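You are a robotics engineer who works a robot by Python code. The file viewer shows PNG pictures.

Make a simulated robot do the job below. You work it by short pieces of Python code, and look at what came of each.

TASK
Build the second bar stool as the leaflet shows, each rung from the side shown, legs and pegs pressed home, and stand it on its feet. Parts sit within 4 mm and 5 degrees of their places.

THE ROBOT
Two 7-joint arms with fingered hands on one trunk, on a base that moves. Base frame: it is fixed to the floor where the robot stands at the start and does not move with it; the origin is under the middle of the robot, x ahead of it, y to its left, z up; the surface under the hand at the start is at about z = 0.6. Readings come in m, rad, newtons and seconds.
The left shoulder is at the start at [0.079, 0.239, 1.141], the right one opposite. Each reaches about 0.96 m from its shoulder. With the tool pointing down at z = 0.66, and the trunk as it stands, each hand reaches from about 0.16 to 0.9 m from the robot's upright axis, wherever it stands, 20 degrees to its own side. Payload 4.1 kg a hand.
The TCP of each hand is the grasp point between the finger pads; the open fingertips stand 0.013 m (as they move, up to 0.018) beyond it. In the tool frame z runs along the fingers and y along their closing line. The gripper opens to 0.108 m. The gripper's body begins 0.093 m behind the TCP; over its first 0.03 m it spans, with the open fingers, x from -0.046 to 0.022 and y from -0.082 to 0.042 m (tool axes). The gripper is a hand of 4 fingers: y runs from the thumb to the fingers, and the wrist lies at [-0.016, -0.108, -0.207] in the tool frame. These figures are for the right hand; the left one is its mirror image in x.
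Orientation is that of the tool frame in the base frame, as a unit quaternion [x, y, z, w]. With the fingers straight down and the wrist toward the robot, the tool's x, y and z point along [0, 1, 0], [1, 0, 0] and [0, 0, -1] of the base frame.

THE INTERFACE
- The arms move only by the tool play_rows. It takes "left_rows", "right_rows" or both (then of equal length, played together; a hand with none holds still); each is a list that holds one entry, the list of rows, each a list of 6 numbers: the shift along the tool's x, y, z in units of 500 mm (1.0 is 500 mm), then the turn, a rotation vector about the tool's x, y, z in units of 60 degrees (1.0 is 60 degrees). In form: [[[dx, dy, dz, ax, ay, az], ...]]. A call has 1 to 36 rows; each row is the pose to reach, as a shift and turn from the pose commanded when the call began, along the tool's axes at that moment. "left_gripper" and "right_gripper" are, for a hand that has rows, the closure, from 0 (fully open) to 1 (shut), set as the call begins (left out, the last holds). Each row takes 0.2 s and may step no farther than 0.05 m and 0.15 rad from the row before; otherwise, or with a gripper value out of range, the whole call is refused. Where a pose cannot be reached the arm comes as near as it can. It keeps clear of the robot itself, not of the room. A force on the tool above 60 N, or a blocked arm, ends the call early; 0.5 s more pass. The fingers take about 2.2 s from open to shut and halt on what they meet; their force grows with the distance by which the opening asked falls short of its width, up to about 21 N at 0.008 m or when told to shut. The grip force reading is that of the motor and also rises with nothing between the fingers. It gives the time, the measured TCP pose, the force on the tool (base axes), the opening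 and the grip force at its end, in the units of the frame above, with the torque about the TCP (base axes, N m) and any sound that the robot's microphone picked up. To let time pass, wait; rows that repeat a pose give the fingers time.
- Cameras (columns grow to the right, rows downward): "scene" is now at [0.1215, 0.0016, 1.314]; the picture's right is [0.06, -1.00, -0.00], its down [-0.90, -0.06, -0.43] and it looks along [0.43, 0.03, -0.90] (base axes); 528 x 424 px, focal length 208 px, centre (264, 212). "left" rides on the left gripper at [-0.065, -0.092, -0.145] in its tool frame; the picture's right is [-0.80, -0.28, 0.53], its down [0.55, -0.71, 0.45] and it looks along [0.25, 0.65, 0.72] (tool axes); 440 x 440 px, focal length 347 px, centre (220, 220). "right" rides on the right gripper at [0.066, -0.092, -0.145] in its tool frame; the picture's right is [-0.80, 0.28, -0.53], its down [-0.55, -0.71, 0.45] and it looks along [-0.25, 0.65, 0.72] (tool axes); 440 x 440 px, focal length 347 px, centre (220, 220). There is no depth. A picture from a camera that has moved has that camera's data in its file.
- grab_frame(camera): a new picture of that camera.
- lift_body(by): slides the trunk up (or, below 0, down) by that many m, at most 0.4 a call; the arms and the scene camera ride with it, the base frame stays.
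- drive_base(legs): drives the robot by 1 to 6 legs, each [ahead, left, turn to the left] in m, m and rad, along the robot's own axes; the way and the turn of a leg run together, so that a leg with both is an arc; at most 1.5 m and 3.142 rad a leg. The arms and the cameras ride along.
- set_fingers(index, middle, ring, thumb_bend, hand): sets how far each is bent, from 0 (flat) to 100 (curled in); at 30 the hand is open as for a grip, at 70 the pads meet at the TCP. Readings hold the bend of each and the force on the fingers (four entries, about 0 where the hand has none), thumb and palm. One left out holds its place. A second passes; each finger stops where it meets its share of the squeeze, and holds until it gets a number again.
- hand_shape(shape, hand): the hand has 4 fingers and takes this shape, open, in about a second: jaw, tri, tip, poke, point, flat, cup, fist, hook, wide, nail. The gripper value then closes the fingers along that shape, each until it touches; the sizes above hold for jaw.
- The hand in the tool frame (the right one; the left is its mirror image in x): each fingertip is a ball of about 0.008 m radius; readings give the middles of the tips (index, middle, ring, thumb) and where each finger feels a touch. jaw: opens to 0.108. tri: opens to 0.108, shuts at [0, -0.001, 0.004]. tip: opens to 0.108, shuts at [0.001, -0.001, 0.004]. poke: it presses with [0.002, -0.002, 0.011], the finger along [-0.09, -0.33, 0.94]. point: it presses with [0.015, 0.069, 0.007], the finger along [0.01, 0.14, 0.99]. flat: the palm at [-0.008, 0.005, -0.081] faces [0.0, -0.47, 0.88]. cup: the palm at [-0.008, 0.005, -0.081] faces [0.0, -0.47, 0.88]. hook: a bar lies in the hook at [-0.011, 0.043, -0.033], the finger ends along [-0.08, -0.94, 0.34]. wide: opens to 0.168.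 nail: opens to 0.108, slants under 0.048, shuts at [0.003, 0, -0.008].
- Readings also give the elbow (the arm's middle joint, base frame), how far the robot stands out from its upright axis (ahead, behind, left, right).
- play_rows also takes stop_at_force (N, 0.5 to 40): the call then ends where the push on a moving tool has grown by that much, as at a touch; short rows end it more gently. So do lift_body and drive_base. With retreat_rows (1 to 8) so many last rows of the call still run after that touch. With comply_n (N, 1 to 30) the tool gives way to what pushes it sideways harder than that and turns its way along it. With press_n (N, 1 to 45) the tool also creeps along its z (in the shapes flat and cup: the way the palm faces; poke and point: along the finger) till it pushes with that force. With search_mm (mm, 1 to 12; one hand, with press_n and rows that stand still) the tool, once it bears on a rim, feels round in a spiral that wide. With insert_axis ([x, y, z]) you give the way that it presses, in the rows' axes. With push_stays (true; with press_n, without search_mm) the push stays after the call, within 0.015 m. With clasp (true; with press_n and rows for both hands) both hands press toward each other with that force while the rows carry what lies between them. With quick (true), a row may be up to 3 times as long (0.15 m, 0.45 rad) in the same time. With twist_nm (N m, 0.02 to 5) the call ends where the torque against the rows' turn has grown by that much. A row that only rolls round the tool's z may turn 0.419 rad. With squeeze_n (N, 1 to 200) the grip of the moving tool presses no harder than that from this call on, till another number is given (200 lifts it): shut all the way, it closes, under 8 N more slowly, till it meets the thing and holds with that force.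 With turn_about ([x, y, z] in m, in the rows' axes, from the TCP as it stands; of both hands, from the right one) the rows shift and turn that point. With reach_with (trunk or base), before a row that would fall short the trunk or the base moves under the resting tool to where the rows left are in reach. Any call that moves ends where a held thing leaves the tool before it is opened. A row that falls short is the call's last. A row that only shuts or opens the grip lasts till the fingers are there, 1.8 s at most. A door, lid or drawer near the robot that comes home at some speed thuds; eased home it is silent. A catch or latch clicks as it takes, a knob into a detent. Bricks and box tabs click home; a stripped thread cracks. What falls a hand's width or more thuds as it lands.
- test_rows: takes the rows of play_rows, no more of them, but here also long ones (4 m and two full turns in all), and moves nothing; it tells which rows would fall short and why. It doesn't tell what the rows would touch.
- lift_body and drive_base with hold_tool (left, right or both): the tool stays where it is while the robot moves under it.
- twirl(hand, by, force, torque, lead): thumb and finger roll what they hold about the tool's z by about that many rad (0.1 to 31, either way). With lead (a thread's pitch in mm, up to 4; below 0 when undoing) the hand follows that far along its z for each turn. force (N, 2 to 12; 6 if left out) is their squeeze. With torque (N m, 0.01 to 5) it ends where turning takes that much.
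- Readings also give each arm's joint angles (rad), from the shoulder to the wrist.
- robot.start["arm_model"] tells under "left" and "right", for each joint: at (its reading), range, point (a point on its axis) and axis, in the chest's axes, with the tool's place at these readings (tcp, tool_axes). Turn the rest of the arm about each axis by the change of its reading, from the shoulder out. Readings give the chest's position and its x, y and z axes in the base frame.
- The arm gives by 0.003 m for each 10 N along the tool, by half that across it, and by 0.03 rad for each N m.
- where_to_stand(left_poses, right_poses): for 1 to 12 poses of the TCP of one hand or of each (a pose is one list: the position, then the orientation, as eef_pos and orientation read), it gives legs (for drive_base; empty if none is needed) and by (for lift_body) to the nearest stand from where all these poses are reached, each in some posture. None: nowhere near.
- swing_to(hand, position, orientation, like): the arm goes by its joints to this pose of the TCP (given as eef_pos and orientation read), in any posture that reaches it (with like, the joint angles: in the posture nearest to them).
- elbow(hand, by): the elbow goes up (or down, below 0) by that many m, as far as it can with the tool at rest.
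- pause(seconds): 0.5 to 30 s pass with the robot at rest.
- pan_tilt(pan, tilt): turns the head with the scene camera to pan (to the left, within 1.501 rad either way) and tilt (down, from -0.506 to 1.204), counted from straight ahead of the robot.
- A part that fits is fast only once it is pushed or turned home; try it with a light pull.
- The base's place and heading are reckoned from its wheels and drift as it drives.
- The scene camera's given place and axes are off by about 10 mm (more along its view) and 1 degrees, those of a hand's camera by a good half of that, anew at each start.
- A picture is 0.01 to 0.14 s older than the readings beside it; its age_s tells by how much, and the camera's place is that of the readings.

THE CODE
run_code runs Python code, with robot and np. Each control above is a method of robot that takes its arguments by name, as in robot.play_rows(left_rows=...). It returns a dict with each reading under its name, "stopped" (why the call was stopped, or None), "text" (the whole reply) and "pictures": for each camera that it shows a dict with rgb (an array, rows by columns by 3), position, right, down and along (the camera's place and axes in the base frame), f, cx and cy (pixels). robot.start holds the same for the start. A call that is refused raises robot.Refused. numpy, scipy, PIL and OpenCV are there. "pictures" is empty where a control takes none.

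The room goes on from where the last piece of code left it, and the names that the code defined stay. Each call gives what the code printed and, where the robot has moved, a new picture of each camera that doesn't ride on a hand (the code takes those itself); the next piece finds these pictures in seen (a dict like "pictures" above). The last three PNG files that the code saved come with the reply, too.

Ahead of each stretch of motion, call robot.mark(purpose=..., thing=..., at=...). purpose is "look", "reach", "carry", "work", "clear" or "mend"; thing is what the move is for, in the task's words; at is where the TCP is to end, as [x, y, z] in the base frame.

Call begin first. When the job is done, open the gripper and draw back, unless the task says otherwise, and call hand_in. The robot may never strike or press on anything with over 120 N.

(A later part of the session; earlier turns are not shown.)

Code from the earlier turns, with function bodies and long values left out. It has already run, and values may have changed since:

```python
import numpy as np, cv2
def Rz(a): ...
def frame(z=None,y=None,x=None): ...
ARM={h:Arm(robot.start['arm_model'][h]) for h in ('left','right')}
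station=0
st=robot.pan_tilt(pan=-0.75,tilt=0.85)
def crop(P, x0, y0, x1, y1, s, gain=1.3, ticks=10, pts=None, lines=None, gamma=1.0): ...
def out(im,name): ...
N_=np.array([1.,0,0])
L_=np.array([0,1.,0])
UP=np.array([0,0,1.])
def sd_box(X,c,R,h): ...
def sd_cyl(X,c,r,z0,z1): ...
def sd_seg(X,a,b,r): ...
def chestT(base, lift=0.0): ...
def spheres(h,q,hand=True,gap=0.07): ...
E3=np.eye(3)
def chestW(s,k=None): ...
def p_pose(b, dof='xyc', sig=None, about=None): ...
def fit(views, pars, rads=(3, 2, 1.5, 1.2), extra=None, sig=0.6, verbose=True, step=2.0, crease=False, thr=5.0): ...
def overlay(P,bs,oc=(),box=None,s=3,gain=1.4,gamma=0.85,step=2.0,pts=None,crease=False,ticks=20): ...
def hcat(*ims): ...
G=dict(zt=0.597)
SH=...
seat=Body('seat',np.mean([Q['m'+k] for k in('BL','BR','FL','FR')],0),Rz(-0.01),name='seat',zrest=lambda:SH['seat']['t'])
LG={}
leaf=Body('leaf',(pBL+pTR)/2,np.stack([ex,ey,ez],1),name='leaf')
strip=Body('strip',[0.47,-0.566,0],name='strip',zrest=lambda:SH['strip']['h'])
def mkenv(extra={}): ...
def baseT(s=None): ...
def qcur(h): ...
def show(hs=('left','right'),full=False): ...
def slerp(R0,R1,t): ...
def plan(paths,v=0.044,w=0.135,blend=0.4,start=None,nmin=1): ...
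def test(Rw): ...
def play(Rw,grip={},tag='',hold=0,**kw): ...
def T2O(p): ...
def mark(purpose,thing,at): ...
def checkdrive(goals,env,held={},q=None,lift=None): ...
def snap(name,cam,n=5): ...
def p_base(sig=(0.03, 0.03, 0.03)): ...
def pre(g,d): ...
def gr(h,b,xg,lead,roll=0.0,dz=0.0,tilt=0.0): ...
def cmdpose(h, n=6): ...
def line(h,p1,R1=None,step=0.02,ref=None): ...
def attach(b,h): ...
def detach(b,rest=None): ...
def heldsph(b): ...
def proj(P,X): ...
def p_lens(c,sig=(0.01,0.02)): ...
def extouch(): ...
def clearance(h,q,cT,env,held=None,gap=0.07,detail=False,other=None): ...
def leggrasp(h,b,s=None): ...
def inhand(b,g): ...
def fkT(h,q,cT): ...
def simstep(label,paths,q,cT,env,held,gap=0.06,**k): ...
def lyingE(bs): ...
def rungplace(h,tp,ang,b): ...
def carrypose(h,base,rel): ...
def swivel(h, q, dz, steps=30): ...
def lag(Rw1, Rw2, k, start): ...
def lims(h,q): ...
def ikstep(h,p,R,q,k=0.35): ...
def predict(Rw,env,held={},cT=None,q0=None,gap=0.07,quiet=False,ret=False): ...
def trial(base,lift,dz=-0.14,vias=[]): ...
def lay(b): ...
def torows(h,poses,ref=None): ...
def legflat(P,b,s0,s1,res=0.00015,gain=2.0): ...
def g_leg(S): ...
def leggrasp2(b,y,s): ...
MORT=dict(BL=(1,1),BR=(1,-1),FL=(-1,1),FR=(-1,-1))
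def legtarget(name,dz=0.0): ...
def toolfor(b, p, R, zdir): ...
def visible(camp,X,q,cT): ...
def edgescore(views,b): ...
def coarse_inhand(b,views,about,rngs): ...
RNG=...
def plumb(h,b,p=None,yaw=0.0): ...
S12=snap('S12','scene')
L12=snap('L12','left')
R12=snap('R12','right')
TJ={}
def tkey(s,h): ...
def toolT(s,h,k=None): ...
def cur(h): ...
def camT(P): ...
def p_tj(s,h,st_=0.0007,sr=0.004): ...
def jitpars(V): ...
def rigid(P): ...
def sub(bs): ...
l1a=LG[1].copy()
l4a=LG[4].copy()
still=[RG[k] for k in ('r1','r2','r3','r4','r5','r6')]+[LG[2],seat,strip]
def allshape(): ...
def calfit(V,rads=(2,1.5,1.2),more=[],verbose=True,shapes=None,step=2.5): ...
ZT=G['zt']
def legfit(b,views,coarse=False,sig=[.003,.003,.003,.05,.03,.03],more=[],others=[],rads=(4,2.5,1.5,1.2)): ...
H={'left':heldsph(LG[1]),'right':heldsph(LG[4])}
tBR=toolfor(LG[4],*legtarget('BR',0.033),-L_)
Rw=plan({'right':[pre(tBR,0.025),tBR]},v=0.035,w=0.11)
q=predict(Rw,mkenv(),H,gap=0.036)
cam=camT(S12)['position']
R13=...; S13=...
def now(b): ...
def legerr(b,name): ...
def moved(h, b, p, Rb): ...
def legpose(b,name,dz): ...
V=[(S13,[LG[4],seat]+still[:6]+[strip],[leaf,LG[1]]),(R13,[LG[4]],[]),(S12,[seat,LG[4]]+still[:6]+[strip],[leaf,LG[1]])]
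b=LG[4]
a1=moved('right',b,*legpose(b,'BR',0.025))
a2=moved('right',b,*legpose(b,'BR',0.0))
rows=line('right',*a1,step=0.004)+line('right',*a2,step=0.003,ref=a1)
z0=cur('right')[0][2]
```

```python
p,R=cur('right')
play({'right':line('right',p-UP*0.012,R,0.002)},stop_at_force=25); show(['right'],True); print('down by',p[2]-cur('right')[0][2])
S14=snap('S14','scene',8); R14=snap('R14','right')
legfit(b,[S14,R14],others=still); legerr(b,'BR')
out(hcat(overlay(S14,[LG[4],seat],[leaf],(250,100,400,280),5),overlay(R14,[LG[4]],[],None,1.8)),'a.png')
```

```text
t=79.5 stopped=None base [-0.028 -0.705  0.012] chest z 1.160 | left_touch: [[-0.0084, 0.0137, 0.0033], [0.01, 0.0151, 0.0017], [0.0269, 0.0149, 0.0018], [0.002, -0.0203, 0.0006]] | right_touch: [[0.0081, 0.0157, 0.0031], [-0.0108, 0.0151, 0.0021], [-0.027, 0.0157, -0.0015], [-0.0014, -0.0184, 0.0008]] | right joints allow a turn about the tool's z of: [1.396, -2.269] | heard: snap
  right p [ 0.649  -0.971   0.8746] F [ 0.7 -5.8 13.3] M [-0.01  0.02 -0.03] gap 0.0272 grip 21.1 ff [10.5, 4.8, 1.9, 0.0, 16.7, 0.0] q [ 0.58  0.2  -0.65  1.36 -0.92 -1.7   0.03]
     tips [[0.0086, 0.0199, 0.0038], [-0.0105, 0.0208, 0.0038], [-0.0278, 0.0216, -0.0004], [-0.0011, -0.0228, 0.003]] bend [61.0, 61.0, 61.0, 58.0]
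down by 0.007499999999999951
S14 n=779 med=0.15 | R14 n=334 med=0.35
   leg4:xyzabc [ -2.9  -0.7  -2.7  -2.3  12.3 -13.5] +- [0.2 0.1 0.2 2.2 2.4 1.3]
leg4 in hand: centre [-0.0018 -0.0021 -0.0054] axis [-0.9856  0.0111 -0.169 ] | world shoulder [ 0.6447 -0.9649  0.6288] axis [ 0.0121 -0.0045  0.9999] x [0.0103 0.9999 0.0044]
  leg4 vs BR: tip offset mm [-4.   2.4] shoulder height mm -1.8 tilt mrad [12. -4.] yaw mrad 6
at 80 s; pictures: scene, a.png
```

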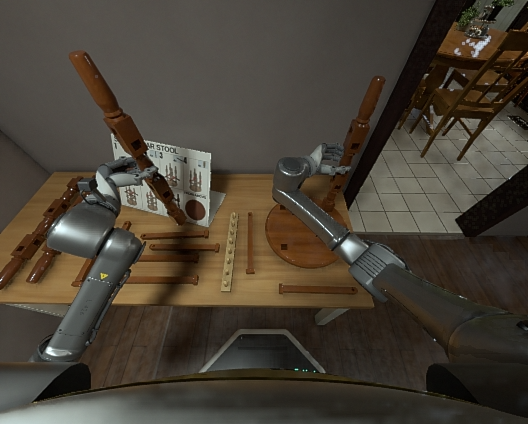

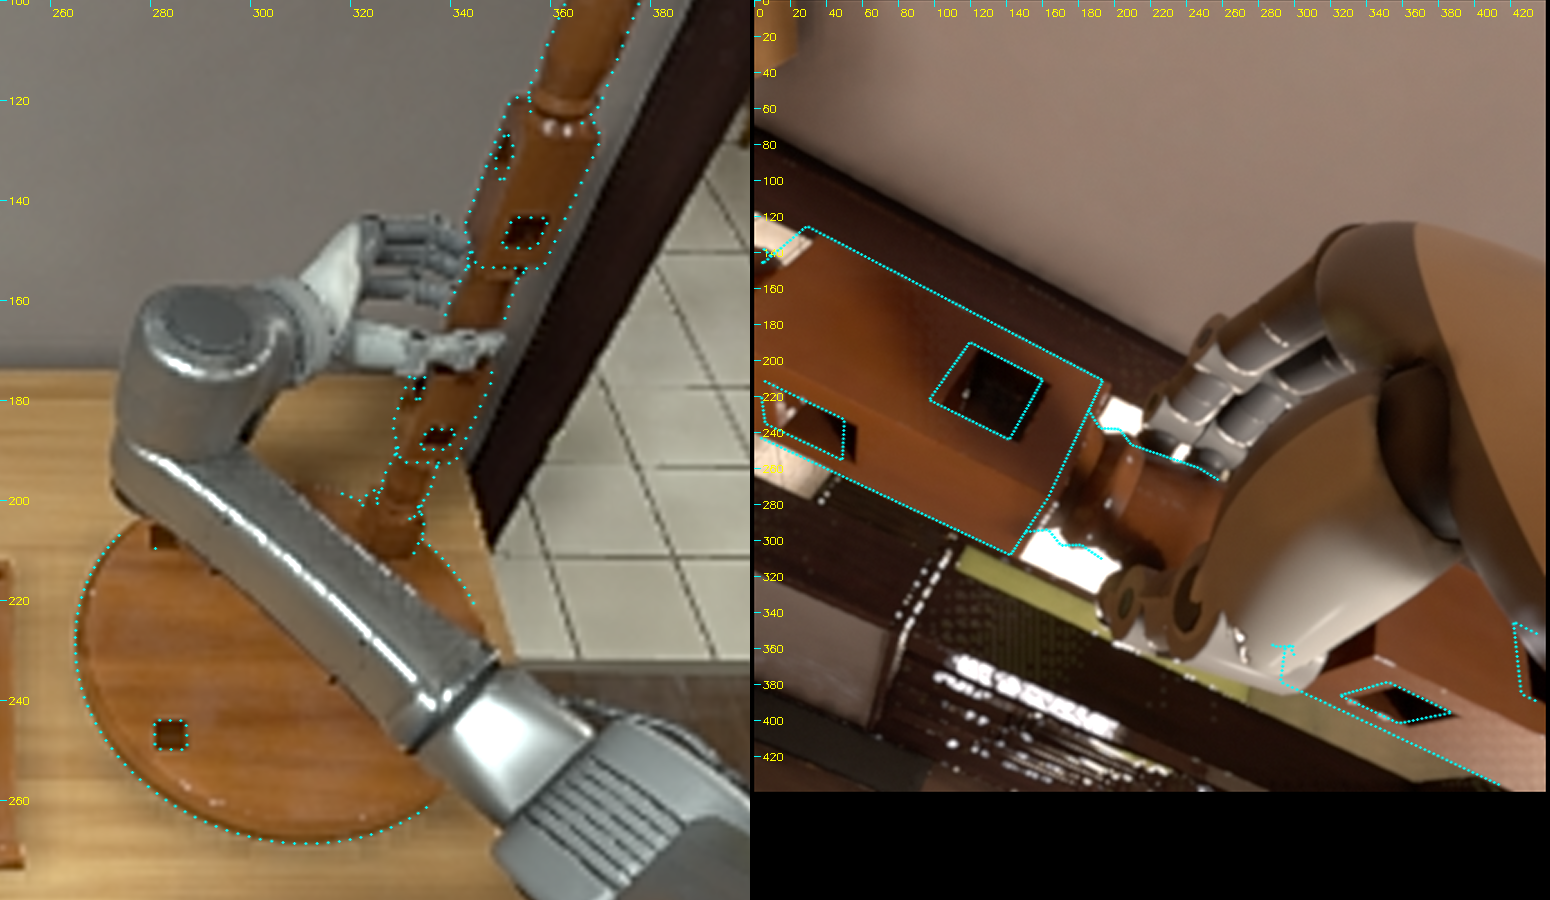

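```python
p,R=cur('right'); pc,Rc=cmdpose('right'); print('meas-cmd',p-pc)
mark('work','light pull on the leg',p+UP*0.003)
play({'right':line('right',p+UP*0.006+np.array([0,0.002,0]),R,0.002)},hold=2); show(['right']); print('up by',cur('right')[0][2]-p[2])
```

```text
meas-cmd [ 0.0008 -0.0007  0.0059]
t=81.2 stopped=None base [-0.028 -0.705  0.012] chest z 1.161 | left_mean force: [-0.33, -0.3, -2.97] | left_touch: [[-0.0087, 0.0136, 0.0039], [0.0098, 0.0148, 0.0021], [0.0266, 0.0147, 0.0013], [0.0018, -0.0206, 0.001]] | right_mean force: [5.61, -4.13, 1.12] | right_touch: [[0.009, 0.0154, 0.0029], [-0.0092, 0.0145, 0.0014], [-0.0276, 0.0154, -0.0008], [0.0, -0.0182, 0.0008]] | right joints allow a turn about the tool's z of: [1.396, -2.269]
  right p [ 0.6486 -0.9711  0.8749] F [ 4.1 -6.6  0. ] M [ 0.01 -0.04  0.01] gap 0.0272 grip 20.9 ff [11.8, 5.6, 2.3, 0.0, 16.6, 0.2] q [ 0.58  0.2  -0.65  1.37 -0.92 -1.7   0.02]
up by 0.00029999999999996696
at 81 s; pictures: scene
```

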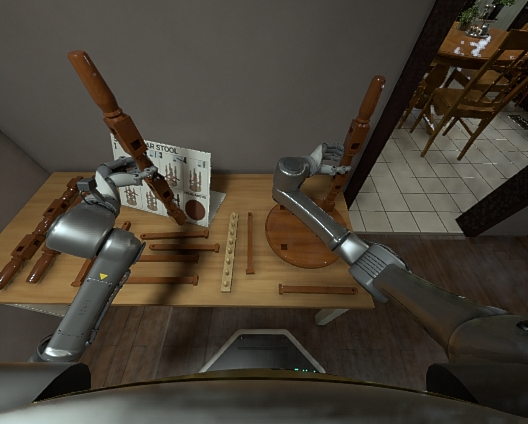

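```python
p,R=cur('right')
play({'right':line('right',p+np.array([0.0015,-0.0012,0.0035]),R,0.002)},hold=2); show(['right']); print('up by',cur('right')[0][2]-p[2])
```

```text
t=82.5 stopped=None base [-0.028 -0.705  0.012] chest z 1.160 | left_mean force: [0.09, -0.02, -3.33] | left_touch: [[-0.0078, 0.0143, 0.0031], [0.0092, 0.0147, 0.0022], [0.0261, 0.0151, 0.0006], [0.0025, -0.0199, 0.0007]] | right_mean force: [2.3, -2.17, -7.65] | right_touch: [[0.0095, 0.0161, 0.0033], [-0.0091, 0.0147, 0.0017], [-0.0268, 0.0151, -0.0013], [-0.0009, -0.0183, 0.0014]] | right joints allow a turn about the tool's z of: [1.396, -2.269]
  right p [ 0.6511 -0.9709  0.8764] F [ 2.5 -2.5 -8.7] M [ 0.02 -0.05  0.12] gap 0.0272 grip 21.6 ff [11.2, 5.1, 2.2, 0.1, 17.2, 0.0] q [ 0.58  0.2  -0.65  1.37 -0.92 -1.7   0.01]
up by 0.0014999999999999458
at 83 s; pictures: scene
```

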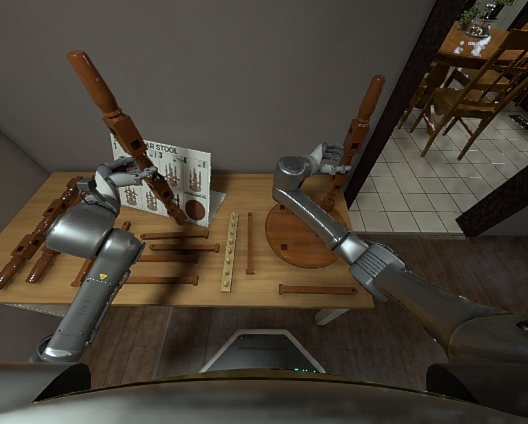

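```python
INST={}
def install_leg(b,name):
    i,j=MORT[name]; a=SH['seat']['a']/2; b.parent=seat; b.t=np.array([i*a,j*a,0.]); b.R=frame(z=UP,x=L_); b.zrest=None; INST[name]=b
def stoolE(skip={}):
    E={'seat':(lambda X,c=seat.t.copy():sd_cyl(X,c,0.168,ZT,ZT+0.031),('held',))}
    for n,b in INST.items():
        p,R=b.pose()
        if b.kind=='leg': E[n]=((lambda X,p=p,R=R:np.minimum(sd_box(X,p+R[:,2]*0.195,R,np.array([0.02,0.02,0.195])),sd_seg(X,p,p+R[:,2]*0.485,0.018))),skip.get(n,()))
        elif b.kind=='rung': E[n]=((lambda X,p=p,R=R:sd_box(X,p+R[:,0]*0.119,R,np.array([0.132,0.012,0.01]))),skip.get(n,()))
        else: E[n]=((lambda X,p=p,R=R:sd_seg(X,p,p+R[:,2]*0.022,0.007)),skip.get(n,()))
    E['pegs']=(lambda X:sd_box(X,np.r_[strip.t[:2],ZT],E3,np.array([0.16,0.016,0.046])),skip.get('pegs',()))
    return E
install_leg(LG[4],'BR'); H.pop('right')
p,R=cur('right'); S={h:cur(h) for h in ARM}
restR=(np.array([0.34,-1.0,0.80]),Rz(-0.35)@frame(z=-UP,y=L_))
tFL=toolfor(LG[1],*legtarget('FL',0.033),-L_)
a=plan({'right':[(p-R[:,2]*0.075,R),(np.array([0.47,-0.95,0.85]),slerp(R,restR[1],0.45)),restR]}); a['right']=[(p-UP*0.002,R)]*4+a['right']
Rw=lag(a,plan({'left':[pre(tFL,0.035),tFL]},v=0.038,w=0.11),15,S)
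q=predict(Rw,mkenv(stoolE({'BR':('fing',)})),H,gap=0.06); print([round(visible(cam,legtarget('FL',z)[0],q,chestW(st)),3) for z in (0,0.04,0.08,0.2)])
test(Rw)
```

```text
right rows 28 err 0.014/0.02 margin 0.00 qend [-0.19  0.71  0.1   2.49  1.27 -1.58 -0.56] BR:palm@0=0.032 body:elb@12=0.015
  left rows 28 err 0.000/0.00 margin 0.07 qend [ 0.3   0.46 -0.9   2.22  0.1  -0.68  1.84] pegs:held@20=0.033
[np.float64(0.082), np.float64(0.07), np.float64(0.057), np.float64(0.012)]
  test: right hand would fall short: row 16, 17, 18, 19, 20, 21, 22, 23, 24, 25, 26, 27, 28 (row 16: joint 4, 6 at its end (1 is at the shoulder); short by 0.01 m and 0.07 rad; another posture of the arm reaches the last pose; with reach_with the robot looks for a place from which the rows are in reach)
at 83 s; pictures: scene
```

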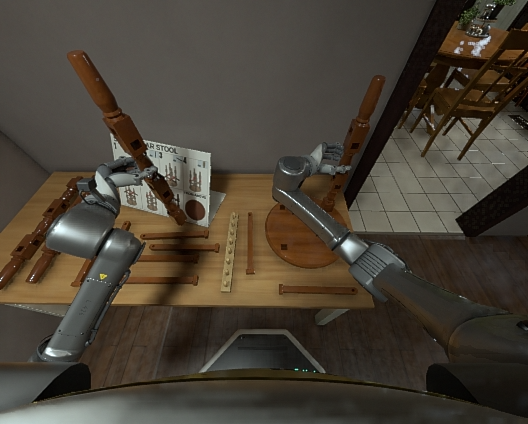

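```python
restR=(np.array([0.385,-0.99,0.71]),frame(z=-UP,y=L_))
a=plan({'right':[(p-R[:,2]*0.075,R),(np.array([0.545,-0.93,0.79]),slerp(R,restR[1],0.6)),restR]}); a['right']=[(p-UP*0.002,R)]*4+a['right']
Rw=lag(a,plan({'left':[pre(tFL,0.035),tFL]},v=0.038,w=0.11),16,S)
q,W=predict(Rw,mkenv(stoolE({'BR':('fing',)})),H,gap=0.06,ret=True); predict(Rw,stoolE(),H,gap=0.06)
print([round(float(clearance('right',qq,chestW(st),stoolE(),None,0.06,True)['BR'][0]),3) for qq in W['right']['Q']])
ok=test(Rw)
```

```text
right rows 29 err 0.000/0.00 margin 0.17 qend [-0.03  0.69 -0.12  2.15  1.3  -1.58 -1.  ] BR:palm@0=0.032
  left rows 29 err 0.000/0.00 margin 0.07 qend [ 0.3   0.46 -0.9   2.22  0.1  -0.68  1.84] pegs:held@21=0.033
  right rows 29 err 0.000/0.00 margin 0.17 qend [-0.03  0.69 -0.12  2.15  1.3  -1.58 -1.  ] BR:fing@3=0.006
  left rows 29 err 0.000/0.00 margin 0.07 qend [ 0.3   0.46 -0.9   2.22  0.1  -0.68  1.84] pegs:held@21=0.033
[0.006, 0.006, 0.006, 0.006, 0.006, 0.019, 0.032, 0.028, 0.027, 0.026, 0.025, 0.025, 0.027, 0.034, 0.047, 0.066, 0.089, 0.117, 0.146, 0.171, 0.184, 0.19, 0.19, 0.19, 0.19, 0.19, 0.19, 0.19, 0.19]
  test: every row is in reach
at 83 s; pictures: scene
```

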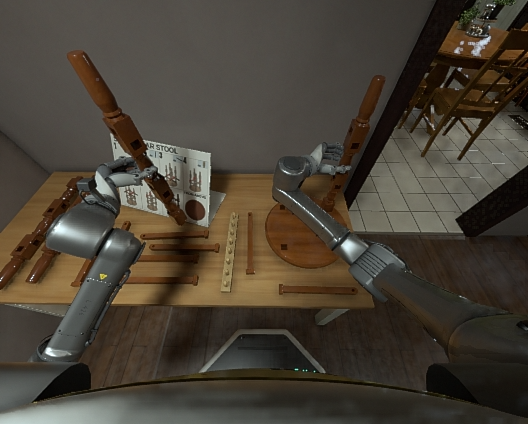

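```python
mark('carry','leg to the near left mortise',tFL[0])
play(Rw,{'right':0.42},hold=1); show()
S15=snap('S15','scene',8); R15=snap('R15','right'); L15=snap('L15','left')
b=LG[1]; base_parts=still[:6]+[strip]
V=[(S15,[b,seat,LG[4]]+base_parts,[leaf]),(L15,[b],[]),(R15,[b,seat,LG[4]]+base_parts,[leaf])]
fit(V,[p_pose(b,'xyzabc',sig=[.002,.002,.002,.03,.02,.02],about=[0,0,0.25]),p_pose(seat,'xyc',sig=[.003,.003,.02])]+jitpars(V),rads=(3,2,1.5,1.2))
legerr(b,'FL')
out(hcat(overlay(S15,[b,LG[4],seat],[leaf],(220,30,420,290),3.5),overlay(R15,[b,LG[4],seat],[],None,2)),'a.png')
```

```text
t=89.8 stopped=None base [-0.028 -0.705  0.012] chest z 1.160 | left_touch: [[-0.0094, 0.0129, 0.0028], [0.009, 0.0149, 0.0021], [0.0265, 0.0153, 0.0008], [0.0026, -0.0201, 0.001]] | left joints allow a turn about the tool's z of: [6.283, -1.745] | right joints allow a turn about the tool's z of: [1.745, -3.665]
  left p [ 0.4682 -0.7817  0.9186] F [-0.5 -0.6 -4.4] M [-0.01 -0.04  0.01] gap 0.0272 grip 20.9 ff [9.2, 6.3, 2.2, 0.0, 17.4, 0.1] q [ 0.3   0.46 -0.9   2.22  0.1  -0.68  1.84]
  right p [ 0.3844 -0.9924  0.7108] F [-0.4 -0.4  0.7] M [0.   0.01 0.02] gap 0.0616 grip 0.0 ff [0.0, 0.0, 0.0, 0.0, 0.0, 0.0] q [-0.03  0.58 -0.04  2.15  1.24 -1.7  -1.02]
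S15 n=766 med=0.16 | L15 n=683 med=0.21 | R15 n=878 med=0.29
   leg1:xyzabc [  0.7  -0.5  -1.   12.7 -38.6  -4. ] +- [0.  0.  0.1 1.2 0.5 0.5]
   seat:xyc [ 0.6  0.2 10.5] +- [0.1 0.3 2.5]
  leg1 vs FL: tip offset mm [ -2.1 -10.7] shoulder height mm 32.2 tilt mrad [ 8. 40.] yaw mrad -20
at 90 s; pictures: scene, a.png
```

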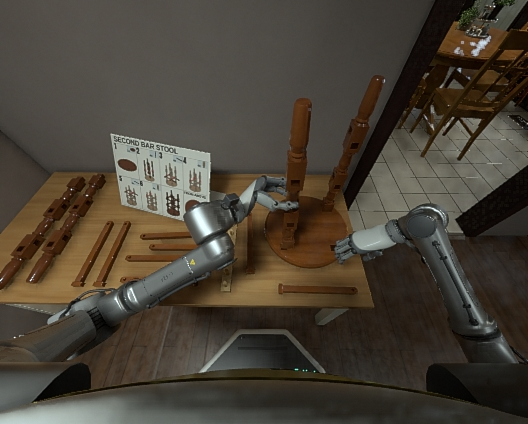

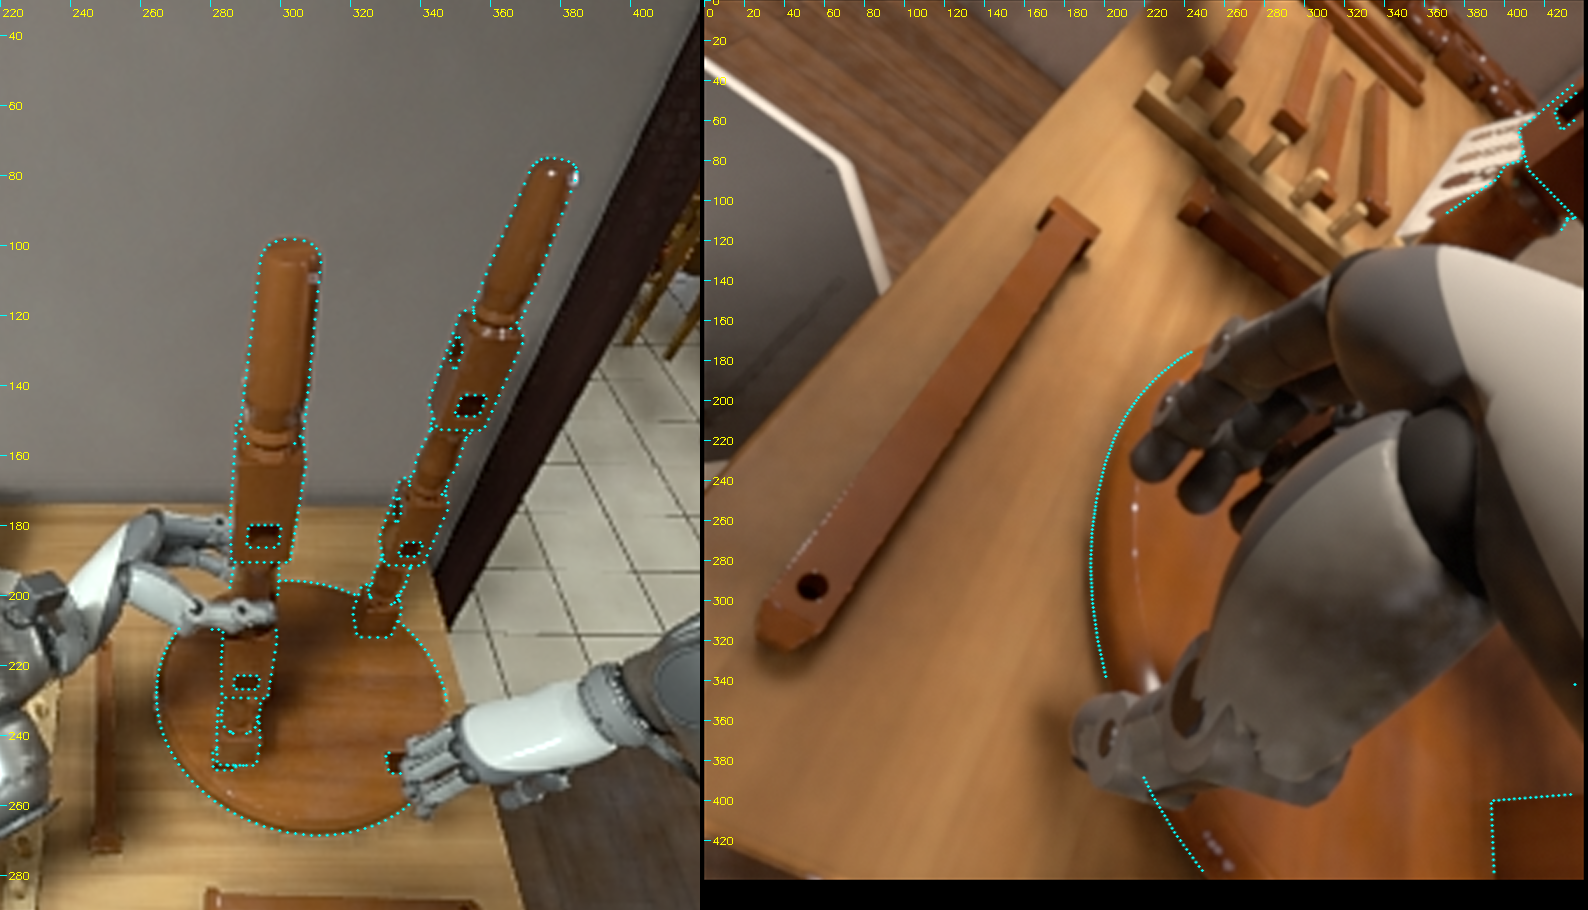

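```python
a1=moved('left',b,*legpose(b,'FL',0.027))
play({'left':line('left',*a1,step=0.002)[::1] if False else plan({'left':[a1]},v=0.004,w=0.02)['left']},hold=1); show(['left'])
S16=snap('S16','scene',8); L16=snap('L16','left'); R16=snap('R16','right')
V=[(S16,[b,seat,LG[4]]+base_parts,[leaf]),(L16,[b],[]),(R16,[b,seat,LG[4]]+base_parts,[leaf])]
fit(V,[p_pose(b,'xyzabc',sig=[.002,.002,.002,.03,.02,.02],about=[0,0,0.25]),p_pose(seat,'xyc',sig=[.003,.003,.02])]+jitpars(V),rads=(3,2,1.5,1.2))
legerr(b,'FL')
out(hcat(overlay(S16,[b,LG[4],seat],[leaf],(250,170,360,280),8),overlay(L16,[b],[],None,1.6)),'a.png')
```

```text
t=91.5 stopped=None base [-0.028 -0.705  0.012] chest z 1.160 | left_touch: [[-0.0092, 0.0132, 0.0032], [0.0101, 0.0153, 0.0019], [0.0271, 0.0153, 0.0004], [0.002, -0.0202, 0.0011]] | left joints allow a turn about the tool's z of: [6.283, -1.745]
  left p [ 0.4665 -0.7817  0.9114] F [-0.1  0.4 -3.4] M [-0.   -0.01  0.02] gap 0.0272 grip 21.4 ff [9.2, 6.3, 2.2, 0.0, 17.4, 0.0] q [ 0.3   0.45 -0.91  2.23  0.08 -0.71  1.83]
S16 n=771 med=0.16 | L16 n=701 med=0.20 | R16 n=882 med=0.29
   leg1:xyzabc [ 0.1  0.1  0.2 -0.4 -3.7 -0.3] +- [0.  0.  0.1 1.2 0.4 0.5]
   seat:xyc [ 0.  -0.1  0.7] +- [0.1 0.3 2.6]
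  leg1 vs FL: tip offset mm [-1.9 -0.5] shoulder height mm 24.7 tilt mrad [4. 3.] yaw mrad -10
at 91 s; pictures: scene, a.png
```

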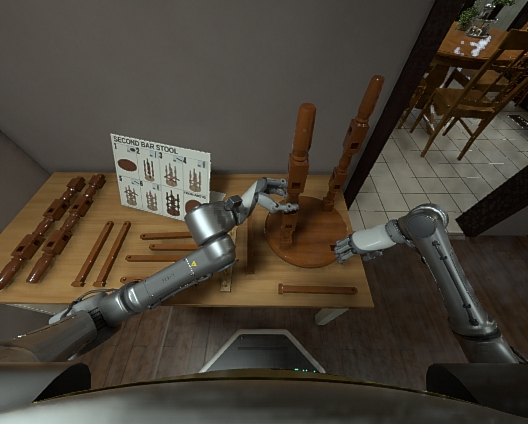

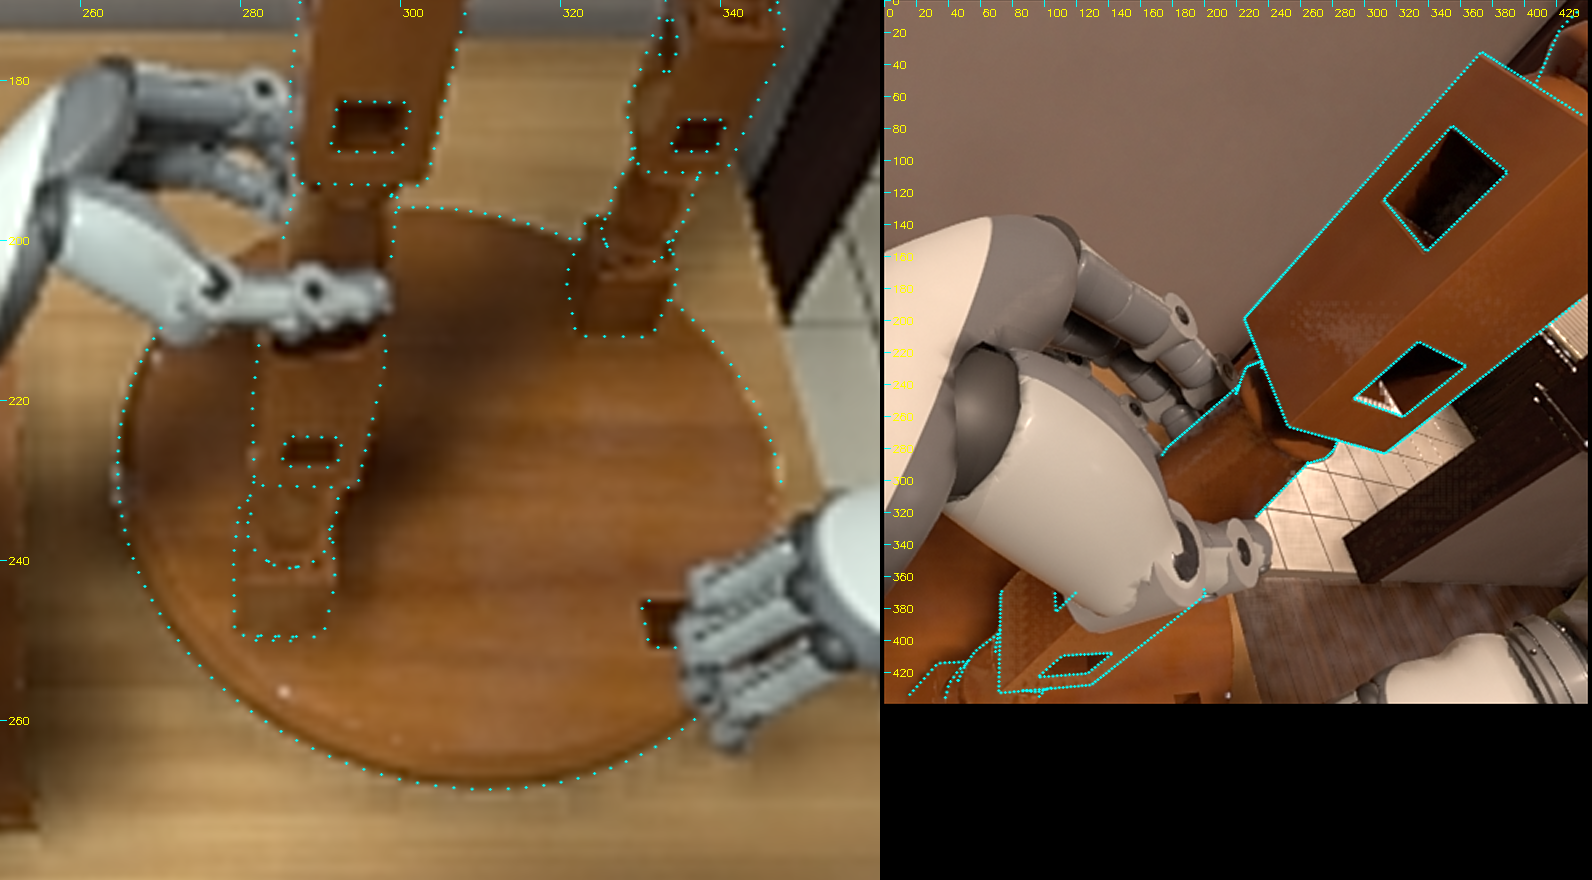

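```python
a1=moved('left',b,*legpose(b,'FL',0.023)); a2=moved('left',b,*legpose(b,'FL',0.001)); a3=(a2[0]-UP*0.012,a2[1])
rows=line('left',*a1,step=0.002)+line('left',*a2,step=0.004,ref=a1)+line('left',*a3,step=0.002,ref=a2)
mark('work','press the leg into the seat',a2[0])
play({'left':rows},stop_at_force=20); show(['left'],True); print('from home',cur('left')[0]-a2[0]+UP*0.001,'meas-cmd',cur('left')[0]-cmdpose('left')[0])
```

```text
t=94.8 stopped=None base [-0.028 -0.705  0.012] chest z 1.161 | left_touch: [[-0.0094, 0.0135, 0.0025], [0.0099, 0.0154, 0.0023], [0.0271, 0.0154, 0.0009], [0.0019, -0.0202, 0.0013]] | left joints allow a turn about the tool's z of: [6.283, -1.92] | heard: snap
  left p [ 0.4673 -0.7821  0.8839] F [-1.2 -3.7 12.6] M [-0.03  0.04  0.03] gap 0.0272 grip 20.8 ff [10.2, 5.9, 2.6, 0.1, 19.1, 0.0] q [ 0.24  0.43 -0.9   2.16  0.04 -0.63  1.8 ]
     tips [[-0.0088, 0.0173, 0.0041], [0.0086, 0.0199, 0.0047], [0.0268, 0.0205, 0.0005], [0.0019, -0.0248, 0.0016]] bend [63.0, 61.0, 61.0, 56.0]
from home [ 0.     -0.     -0.0028] meas-cmd [-0.0006 -0.0012  0.0072]
at 95 s; pictures: scene
```

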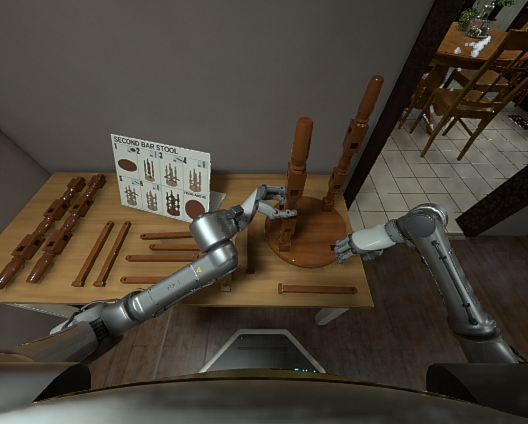

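```python
p,R=cur('left'); mark('work','light pull on the leg',p+UP*0.002)
play({'left':line('left',p+np.array([-0.0005,-0.001,0.0103]),R,0.0035)},hold=2); show(['left']); print('up by',cur('left')[0][2]-p[2])
```

```text
t=96.3 stopped=None base [-0.028 -0.705  0.012] chest z 1.160 | left_mean force: [-0.83, -0.88, -8.65] | left_touch: [[-0.0075, 0.013, 0.0015], [0.0088, 0.0135, 0.0015], [0.0275, 0.0145, 0.0011], [0.0015, -0.0205, 0.0015]] | right_mean force: [0.05, -0.18, -0.06] | left joints allow a turn about the tool's z of: [6.283, -1.745]
  left p [ 0.4673 -0.7829  0.8869] F [ -1.1  -1.8 -10. ] M [ 0.04 -0.03  0.01] gap 0.0272 grip 20.5 ff [8.7, 5.2, 2.7, 0.0, 17.2, 0.1] q [ 0.25  0.43 -0.91  2.17  0.04 -0.66  1.8 ]
up by 0.0030000000000000027
at 96 s; pictures: scene
```

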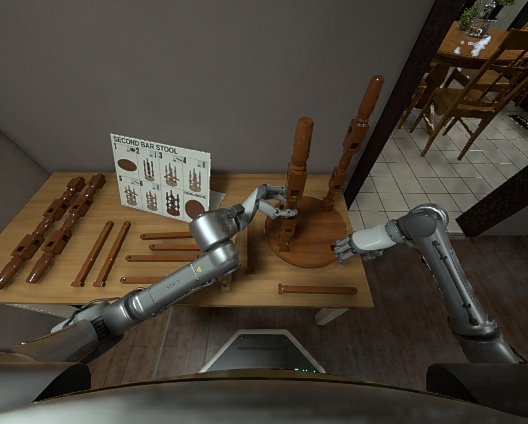

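```python
install_leg(LG[1],'FL'); H={}
p,R=cur('left'); S={h:cur(h) for h in ARM}; b0=baseT()
restL=(np.array([0.45,-0.50,0.77]),frame(z=-UP,y=-L_)); restR=(np.array([0.265,-0.99,0.70]),frame(z=-UP,y=L_))
a=plan({'left':[(p-R[:,2]*0.07,R),restL]}); a['left']=[(p-UP*0.003,R)]*4+a['left']
RwB=lag(a,plan({'right':[restR]},v=0.025),4,S)
qB=predict(RwB,mkenv(stoolE()),{},gap=0.06); test(RwB)
def trialB(base,lift,q0):
    checkdrive([base],mkenv(stoolE()),{},q0); cT=chestT(base,lift); q=dict(q0)
    g2=leggrasp2(LG[2],-L_,0.232); g3=leggrasp2(LG[3],L_,0.232); EL=mkenv(lyingE([LG[2],LG[3]]))
    hov=(g2[0]+[-0.03,0.0,0.17],g2[1])
    q=simstep('to 3',{'right':[pre(g3,0.07)],'left':[hov]},q,cT,EL,{})
    q=simstep('down 3',{'right':[g3]},q,cT,EL,{})
    hh={'right':heldsph(inhand(LG[3],g3))}; E=mkenv(lyingE([LG[2]])); E['table']=(E['table'][0],('fing',))
    cr=carrypose('right',base,(0.50,-0.22,0.94)); cl=carrypose('left',base,(0.56,0.03,0.94))
    q=simstep('raise 3',{'right':[(g3[0]+[-0.01,0,0.07],g3[1]),(np.array([0.51,0.0,0.76]),slerp(g3[1],cr[1],0.15)),(np.array([0.46,-0.08,0.88]),slerp(g3[1],cr[1],0.6)),cr]},q,cT,E,hh)
    q=simstep('down 2',{'left':[pre(g2,0.07),g2]},q,cT,E,hh)
    hh['left']=heldsph(inhand(LG[2],g2)); E=mkenv(); E['table']=(E['table'][0],('fing',))
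    q=simstep('raise 2',{'left':[(g2[0]+[0,0,0.07],g2[1]),(np.array([0.57,0.10,0.77]),slerp(g2[1],cl[1],0.15)),(np.array([0.55,0.04,0.89]),slerp(g2[1],cl[1],0.6)),cl]},q,cT,E,hh)
    return q,hh
for base,lift in (((0.0,-0.12,0.15),0.02),((0.02,-0.12,0.1),0.02),((0.0,-0.15,0.28),0.02)):
    print('=====',base); qq,hh=trialB(base,lift,qB)
```

```text
left rows 22 err 0.000/0.00 margin 0.23 qend [ 1.52  1.12 -2.33  1.93 -0.12  0.26  1.11] FL:fing@0=0.007
  right rows 22 err 0.000/0.00 margin 0.13 qend [-0.35  0.7  -0.07  2.39  1.23 -1.52 -1.04] 
  test: every row is in reach
===== (0.0, -0.12, 0.15)
legs [[0.075, 0.581, 0.138]] left/lwall:elb@1.0=-0.071 right/seat:fing@0.1=0.099 right/FL:wr@0.6=0.051 right/pegs:fing@0.6=0.043 base/edge:@0.9=0.078
to 3
  right rows 14 err 0.000/0.00 margin 0.13 qend [ 0.71 -0.03 -0.61  1.24  0.79 -1.25 -0.63] other:palm@13=0.012
  left rows 14 err 0.000/0.00 margin 0.24 qend [ 1.46  1.03 -2.13  1.47 -0.31  0.74  1.21] lwall:elb@0=-0.071 other:fing@13=0.012
down 3
  right rows 4 err 0.000/0.00 margin 0.36 qend [ 0.72 -0.04 -0.69  1.04  0.86 -1.06 -0.73] leg3:palm@3=0.041 body:up@2=0.060 other:palm@0=0.015
raise 3
  right rows 19 err 0.000/0.00 margin 0.26 qend [ 0.    0.15  0.43  2.21  1.53 -1.32  0.73] bwall:held@0=0.045 table:held@0=0.011 leaf:held@6=-0.004 leg2:held@0=0.044 other:palm@1=0.013
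down 2
  left rows 6 err 0.000/0.00 margin 0.45 qend [ 1.13  0.72 -2.07  0.96 -0.18  0.81  0.98] lwall:elb@0=-0.048 leg2:palm@5=0.041
raise 2
  left rows 20 err 0.000/0.00 margin 0.38 qend [ 0.23  0.62 -0.62  2.14  0.72 -0.3   1.53] lwall:up@14=-0.083 table:held@0=0.011
===== (0.02, -0.12, 0.1)
legs [[0.08, 0.582, 0.088]] left/lwall:elb@1.0=-0.056 right/seat:fing@0.1=0.099 right/FL:wr@0.6=0.054 right/pegs:fing@0.6=0.043 base/edge:@1.0=0.059
to 3
  right rows 15 err 0.000/0.00 margin 0.13 qend [ 0.7  -0.06 -0.67  1.27  0.78 -1.24 -0.6 ] body:up@14=0.057 other:palm@14=0.012
  left rows 15 err 0.000/0.00 margin 0.24 qend [ 1.43  1.15 -2.13  1.58 -0.35  0.68  1.22] lwall:elb@10=-0.065 other:fing@14=0.012
down 3
  right rows 4 err 0.000/0.00 margin 0.34 qend [ 0.71 -0.06 -0.77  1.06  0.86 -1.05 -0.69] leg3:palm@3=0.041 body:up@2=0.057 other:palm@0=0.015
raise 3
  right rows 20 err 0.000/0.00 margin 0.23 qend [-0.02  0.21  0.38  2.21  1.56 -1.25  0.73] bwall:held@0=0.045 table:held@0=0.010 leaf:held@6=-0.007 leg2:held@0=0.043 body:up@0=0.059 other:palm@1=0.013
down 2
  left rows 6 err 0.000/0.00 margin 0.45 qend [ 1.1   0.85 -2.04  1.12 -0.22  0.72  0.98] lwall:elb@0=-0.061 leg2:palm@5=0.041
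raise 2
  left rows 20 err 0.000/0.00 margin 0.37 qend [ 0.23  0.61 -0.6   2.14  0.75 -0.32  1.49] lwall:up@14=-0.085 table:held@0=0.011
===== (0.0, -0.15, 0.28)
legs [[0.108, 0.547, 0.268]] left/lwall:elb@1.0=-0.072 right/seat:fing@0.4=0.086 right/FL:wr@0.6=0.018 right/pegs:fing@0.6=0.043 base/edge:@0.7=0.072
to 3
  right rows 14 err 0.000/0.00 margin 0.13 qend [ 0.65  0.02 -0.53  1.32  0.73 -1.27 -0.58] other:palm@13=0.012
  left rows 14 err 0.000/0.00 margin 0.24 qend [ 1.48  0.87 -2.13  1.3  -0.27  0.86  1.17] lwall:elb@0=-0.071 other:fing@13=0.012
down 3
  right rows 4 err 0.000/0.00 margin 0.41 qend [ 0.65  0.   -0.58  1.12  0.77 -1.09 -0.68] leg3:palm@3=0.041 other:palm@0=0.015
raise 3
  right rows 19 err 0.000/0.00 margin 0.25 qend [ 0.05  0.06  0.51  2.21  1.49 -1.44  0.72] bwall:held@0=0.045 table:held@0=0.011 leaf:held@6=-0.005 leg2:held@0=0.043 body:elb@12=0.051 other:palm@1=0.013
down 2
  left rows 6 err 0.000/0.00 margin 0.44 qend [ 1.15  0.53 -2.12  0.69 -0.14  0.99  0.95] lwall:elb@0=-0.013 leg2:palm@5=0.041
raise 2
  left rows 21 err 0.000/0.00 margin 0.38 qend [ 0.24  0.64 -0.64  2.13  0.68 -0.28  1.57] lwall:up@15=-0.064 table:held@0=0.011
at 96 s; pictures: scene
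```

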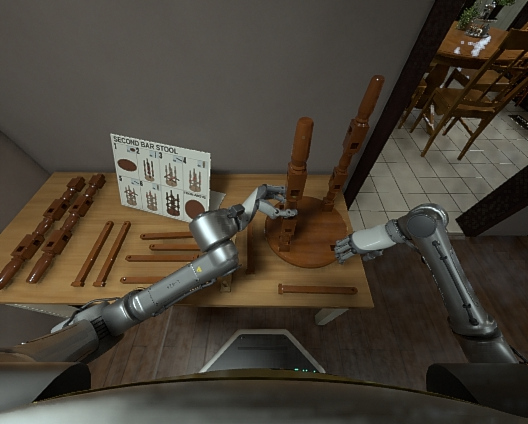

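```python
restL=(np.array([0.52,-0.42,0.75]),Rz(-0.3)@frame(z=-UP,y=N_))
a=plan({'left':[(p-R[:,2]*0.07,R),restL]}); a['left']=[(p-UP*0.003,R)]*4+a['left']
RwB=lag(a,plan({'right':[restR]},v=0.025),4,S)
qB=predict(RwB,mkenv(stoolE()),{},gap=0.06); test(RwB)
def trialB(base,lift,q0):
    checkdrive([base],mkenv(stoolE()),{},q0); cT=chestT(base,lift); q=dict(q0)
    g2=leggrasp2(LG[2],-L_,0.232); g3=leggrasp2(LG[3],L_,0.232); EL=mkenv(lyingE([LG[2],LG[3]]))
    print(fkT('left',q['left'],cT)[0])
    q=simstep('to 3',{'right':[pre(g3,0.07)]},q,cT,EL,{})
    q=simstep('down 3',{'right':[g3]},q,cT,EL,{})
    hh={'right':heldsph(inhand(LG[3],g3))}; E=mkenv(lyingE([LG[2]])); E['table']=(E['table'][0],('fing',))
    cr=carrypose('right',base,(0.50,-0.22,0.93)); cl=carrypose('left',base,(0.56,0.0,0.93)); cl=(cl[0],Rz(0.5)@cl[1])
    q=simstep('raise 3',{'right':[(g3[0]+[-0.01,0,0.07],g3[1]),(np.array([0.50,0.04,0.76]),slerp(g3[1],cr[1],0.15)),(np.array([0.44,-0.04,0.87]),slerp(g3[1],cr[1],0.6)),cr]},q,cT,E,hh)
    q=simstep('down 2',{'left':[pre(g2,0.07),g2]},q,cT,E,hh)
    hh['left']=heldsph(inhand(LG[2],g2)); E=mkenv(); E['table']=(E['table'][0],('fing',))
    q=simstep('raise 2',{'left':[(g2[0]+[0,0,0.07],g2[1]),(np.array([0.57,0.08,0.76]),slerp(g2[1],cl[1],0.15)),(np.array([0.56,0.0,0.87]),slerp(g2[1],cl[1],0.6)),cl]},q,cT,E,hh)
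    return q,hh
for base,lift in (((0.0,-0.12,0.12),0.02),((0.01,-0.14,0.18),0.02)):
    print('=====',base); qq,hh=trialB(base,lift,qB)
```

```text
left rows 17 err 0.000/0.00 margin 0.22 qend [ 0.64  1.23 -1.27  2.12  0.37 -0.81  1.17] FL:fing@0=0.007
  right rows 17 err 0.000/0.00 margin 0.13 qend [-0.35  0.7  -0.07  2.39  1.23 -1.52 -1.04] 
  test: every row is in reach
===== (0.0, -0.12, 0.12)
legs [[0.066, 0.582, 0.108]] left/lwall:up@1.0=-0.114 left/leaf:fing@0.0=0.055 right/FL:wr@0.6=0.060 right/pegs:fing@0.6=0.043 base/edge:@0.9=0.079
[0.5145 0.2181 0.7499]
to 3
  right rows 15 err 0.000/0.00 margin 0.13 qend [ 0.74 -0.05 -0.64  1.21  0.8  -1.23 -0.64] body:up@14=0.059 other:fing@14=0.048
down 3
  right rows 4 err 0.000/0.00 margin 0.34 qend [ 0.75 -0.06 -0.73  0.99  0.89 -1.04 -0.74] leg3:palm@3=0.041 body:up@2=0.058 other:fing@0=0.052
raise 3
  right rows 19 err 0.000/0.00 margin 0.25 qend [-0.02  0.18  0.4   2.19  1.55 -1.28  0.7 ] bwall:held@0=0.045 table:held@0=0.011 leaf:held@6=0.023 leg2:held@0=0.044 body:elb@11=0.051 other:fing@1=0.050
down 2
  left rows 14 err 0.000/0.00 margin 0.03 qend [ 1.26  0.72 -2.38  1.09  0.23  0.73  0.75] lwall:up@0=-0.114 leg2:palm@13=0.041
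raise 2
  left rows 22 err 0.000/0.00 margin 0.23 qend [-0.12 -0.17 -0.45  2.16  0.04 -0.57  1.34] lwall:up@11=-0.072 table:held@0=0.011 body:elb@21=-0.054
===== (0.01, -0.14, 0.18)
legs [[0.092, 0.559, 0.168]] left/lwall:up@1.0=-0.103 left/leaf:fing@0.0=0.055 right/seat:fing@0.4=0.095 right/FL:wr@0.6=0.037 right/pegs:fing@0.6=0.043 base/edge:@0.9=0.069
[0.5033 0.2283 0.7499]
to 3
  right rows 14 err 0.000/0.00 margin 0.13 qend [ 0.69 -0.04 -0.62  1.26  0.76 -1.24 -0.59] body:up@13=0.060
down 3
  right rows 4 err 0.000/0.00 margin 0.36 qend [ 0.7  -0.04 -0.7   1.06  0.83 -1.05 -0.68] leg3:palm@3=0.041 body:up@2=0.059
raise 3
  right rows 19 err 0.000/0.00 margin 0.23 qend [-0.01  0.14  0.43  2.19  1.54 -1.32  0.7 ] bwall:held@0=0.045 table:held@0=0.011 leaf:held@6=0.025 leg2:held@0=0.043 body:elb@11=0.038
down 2
  left rows 14 err 0.000/0.00 margin 0.41 qend [ 1.    0.76 -1.44  1.19  2.13 -0.91 -1.53] lwall:up@0=-0.103 leg2:palm@13=0.041
raise 2
  left rows 23 err 0.000/0.00 margin 0.23 qend [ 0.57  0.76 -1.    2.28  2.62  0.98 -0.25] lwall:elb@13=-0.059 table:held@0=0.011
at 96 s; pictures: scene
```

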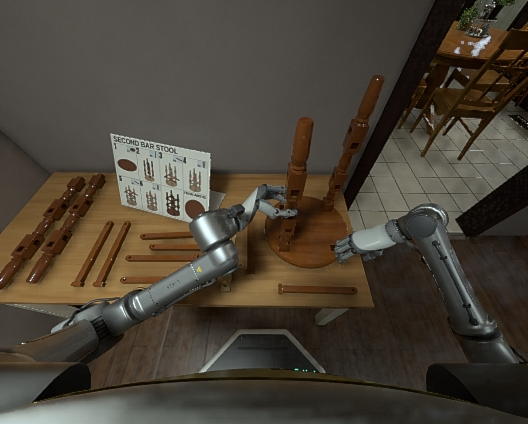

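```python
def swingcheck(h,q0,q1,env,held=None,cT=None,other=None,gap=0.06):
    cT=chestW(st) if cT is None else cT; worst={}; o='left' if h=='right' else 'right'; oc=spheres(o,qcur(o) if other is None else other)[:2]
    a,b=fkT(h,q0,cT)[0],fkT(h,q1,cT)[0]; dev=0; low=9
    for t in np.linspace(0,1,25):
        q=q0+(q1-q0)*t; p=fkT(h,q,cT)[0]; dev=max(dev,sd_seg(p[None],a,b,0)[0]); low=min(low,p[2])
        for k,(d,nm) in clearance(h,q,cT,env,held,gap,True,oc).items():
            if k not in worst or d<worst[k][0]: worst[k]=(d,nm,t)
    print('  swing',h,'dev %.3f low %.3f'%(dev,low),' '.join('%s:%s@%.1f=%.3f'%(k,v[1],v[2],v[0]) for k,v in worst.items() if v[0]<0.06))
cT=chestW(st)
a=plan({'left':[(p-R[:,2]*0.075,R)]}); a['left']=[(p-UP*0.003,R)]*4+a['left']
RwB=lag(a,plan({'right':[restR]},v=0.03),1,S)
qB=predict(RwB,mkenv(stoolE()),{},gap=0.06); test(RwB)
for yaw in (-0.3,-0.7):
  restL=(np.array([0.52,-0.42,0.735]),Rz(yaw)@frame(z=-UP,y=N_))
  q1=ARM['left'].ik(cT[1].T@(restL[0]-cT[0]),cT[1].T@restL[1],np.array([0.2,0.3,-0.4,1.9,0.2,-1.8,0.2]))[0]
  q1=swivel('left',q1,-0.365-ARM['left'].fk(q1)[2][3][2]); print(q1.round(2),ARM['left'].fk(q1)[2][3])
  swingcheck('left',qB['left'],q1,mkenv(stoolE()))
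  for base,lift in (((0.01,-0.14,0.15),0.02),):
    print('=====',base); qq,hh=trialB(base,lift,{'left':q1,'right':qB['right']})
```

```text
left rows 8 err 0.000/0.00 margin 0.22 qend [ 0.24  0.63 -0.84  2.29  0.16 -0.62  1.83] FL:fing@0=0.007
  right rows 8 err 0.000/0.00 margin 0.13 qend [-0.35  0.67 -0.06  2.39  1.23 -1.55 -1.05] 
  test: every row is in reach
[ 0.11  0.28 -0.11  2.07  0.35 -1.47 -0.01] [ 0.143   0.3418 -0.3634]
  swing left dev 0.065 low 0.735 leaf:fing@0.7=0.051 FL:fing@0.0=0.037
===== (0.01, -0.14, 0.15)
legs [[0.083, 0.561, 0.138]] left/leaf:fing@0.0=0.048 right/seat:fing@0.1=0.097 right/FL:wr@0.6=0.046 right/pegs:fing@0.6=0.043 base/edge:@1.0=0.069
[0.5141 0.2134 0.7349]
to 3
  right rows 15 err 0.000/0.00 margin 0.13 qend [ 0.72 -0.06 -0.64  1.22  0.77 -1.23 -0.6 ] body:up@14=0.058 other:fing@14=0.042
down 3
  right rows 4 err 0.000/0.00 margin 0.34 qend [ 0.74 -0.06 -0.73  1.02  0.86 -1.03 -0.69] leg3:palm@3=0.041 body:up@2=0.058 other:fing@0=0.045
raise 3
  right rows 19 err 0.000/0.00 margin 0.23 qend [-0.02  0.18  0.4   2.19  1.55 -1.28  0.7 ] bwall:held@0=0.045 table:held@0=0.011 leaf:held@6=0.024 leg2:held@0=0.044 body:elb@11=0.044 other:fing@1=0.045
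down 2
  left rows 14 err 0.000/0.00 margin 0.43 qend [ 0.54  0.48 -0.39  1.24  1.27 -1.51 -1.43] lwall:elb@9=0.043 leg2:palm@13=0.041
raise 2
  left rows 22 err 0.000/0.00 margin 0.04 qend [-0.17 -0.36 -0.33  2.2   0.26 -0.68  0.97] lwall:elb@2=0.050 table:held@0=0.011 body:elb@20=-0.099
[ 0.18  0.18  0.09  2.    0.58 -1.65 -0.53] [ 0.1728  0.3078 -0.3641]
  swing left dev 0.079 low 0.735 leaf:fing@0.7=0.042 FL:fing@0.0=0.037
===== (0.01, -0.14, 0.15)
legs [[0.083, 0.561, 0.138]] left/lwall:wr@1.0=0.074 left/leaf:fing@0.0=0.043 right/seat:fing@0.1=0.097 right/FL:wr@0.6=0.046 right/pegs:fing@0.6=0.043 base/edge:@1.0=0.069
[0.5141 0.2134 0.7349]
to 3
  right rows 15 err 0.000/0.00 margin 0.13 qend [ 0.72 -0.06 -0.64  1.22  0.77 -1.23 -0.6 ] body:up@14=0.058 other:fing@14=0.033
down 3
  right rows 4 err 0.000/0.00 margin 0.34 qend [ 0.74 -0.06 -0.73  1.02  0.86 -1.03 -0.69] leg3:palm@3=0.041 body:up@2=0.058 other:fing@0=0.036
raise 3
  right rows 19 err 0.000/0.00 margin 0.23 qend [-0.02  0.18  0.4   2.19  1.55 -1.28  0.7 ] bwall:held@0=0.045 table:held@0=0.011 leaf:held@6=0.024 leg2:held@0=0.044 body:elb@11=0.044 other:fing@1=0.035
down 2
  left rows 11 err 0.000/0.00 margin 0.34 qend [ 0.53  0.43 -0.31  1.23  1.2  -1.56 -1.45] lwall:wr@4=0.057 leg2:palm@10=0.041
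raise 2
  left rows 22 err 0.000/0.00 margin 0.04 qend [-0.17 -0.36 -0.33  2.2   0.26 -0.68  0.97] table:held@0=0.011 body:elb@20=-0.099
at 96 s; pictures: scene
```

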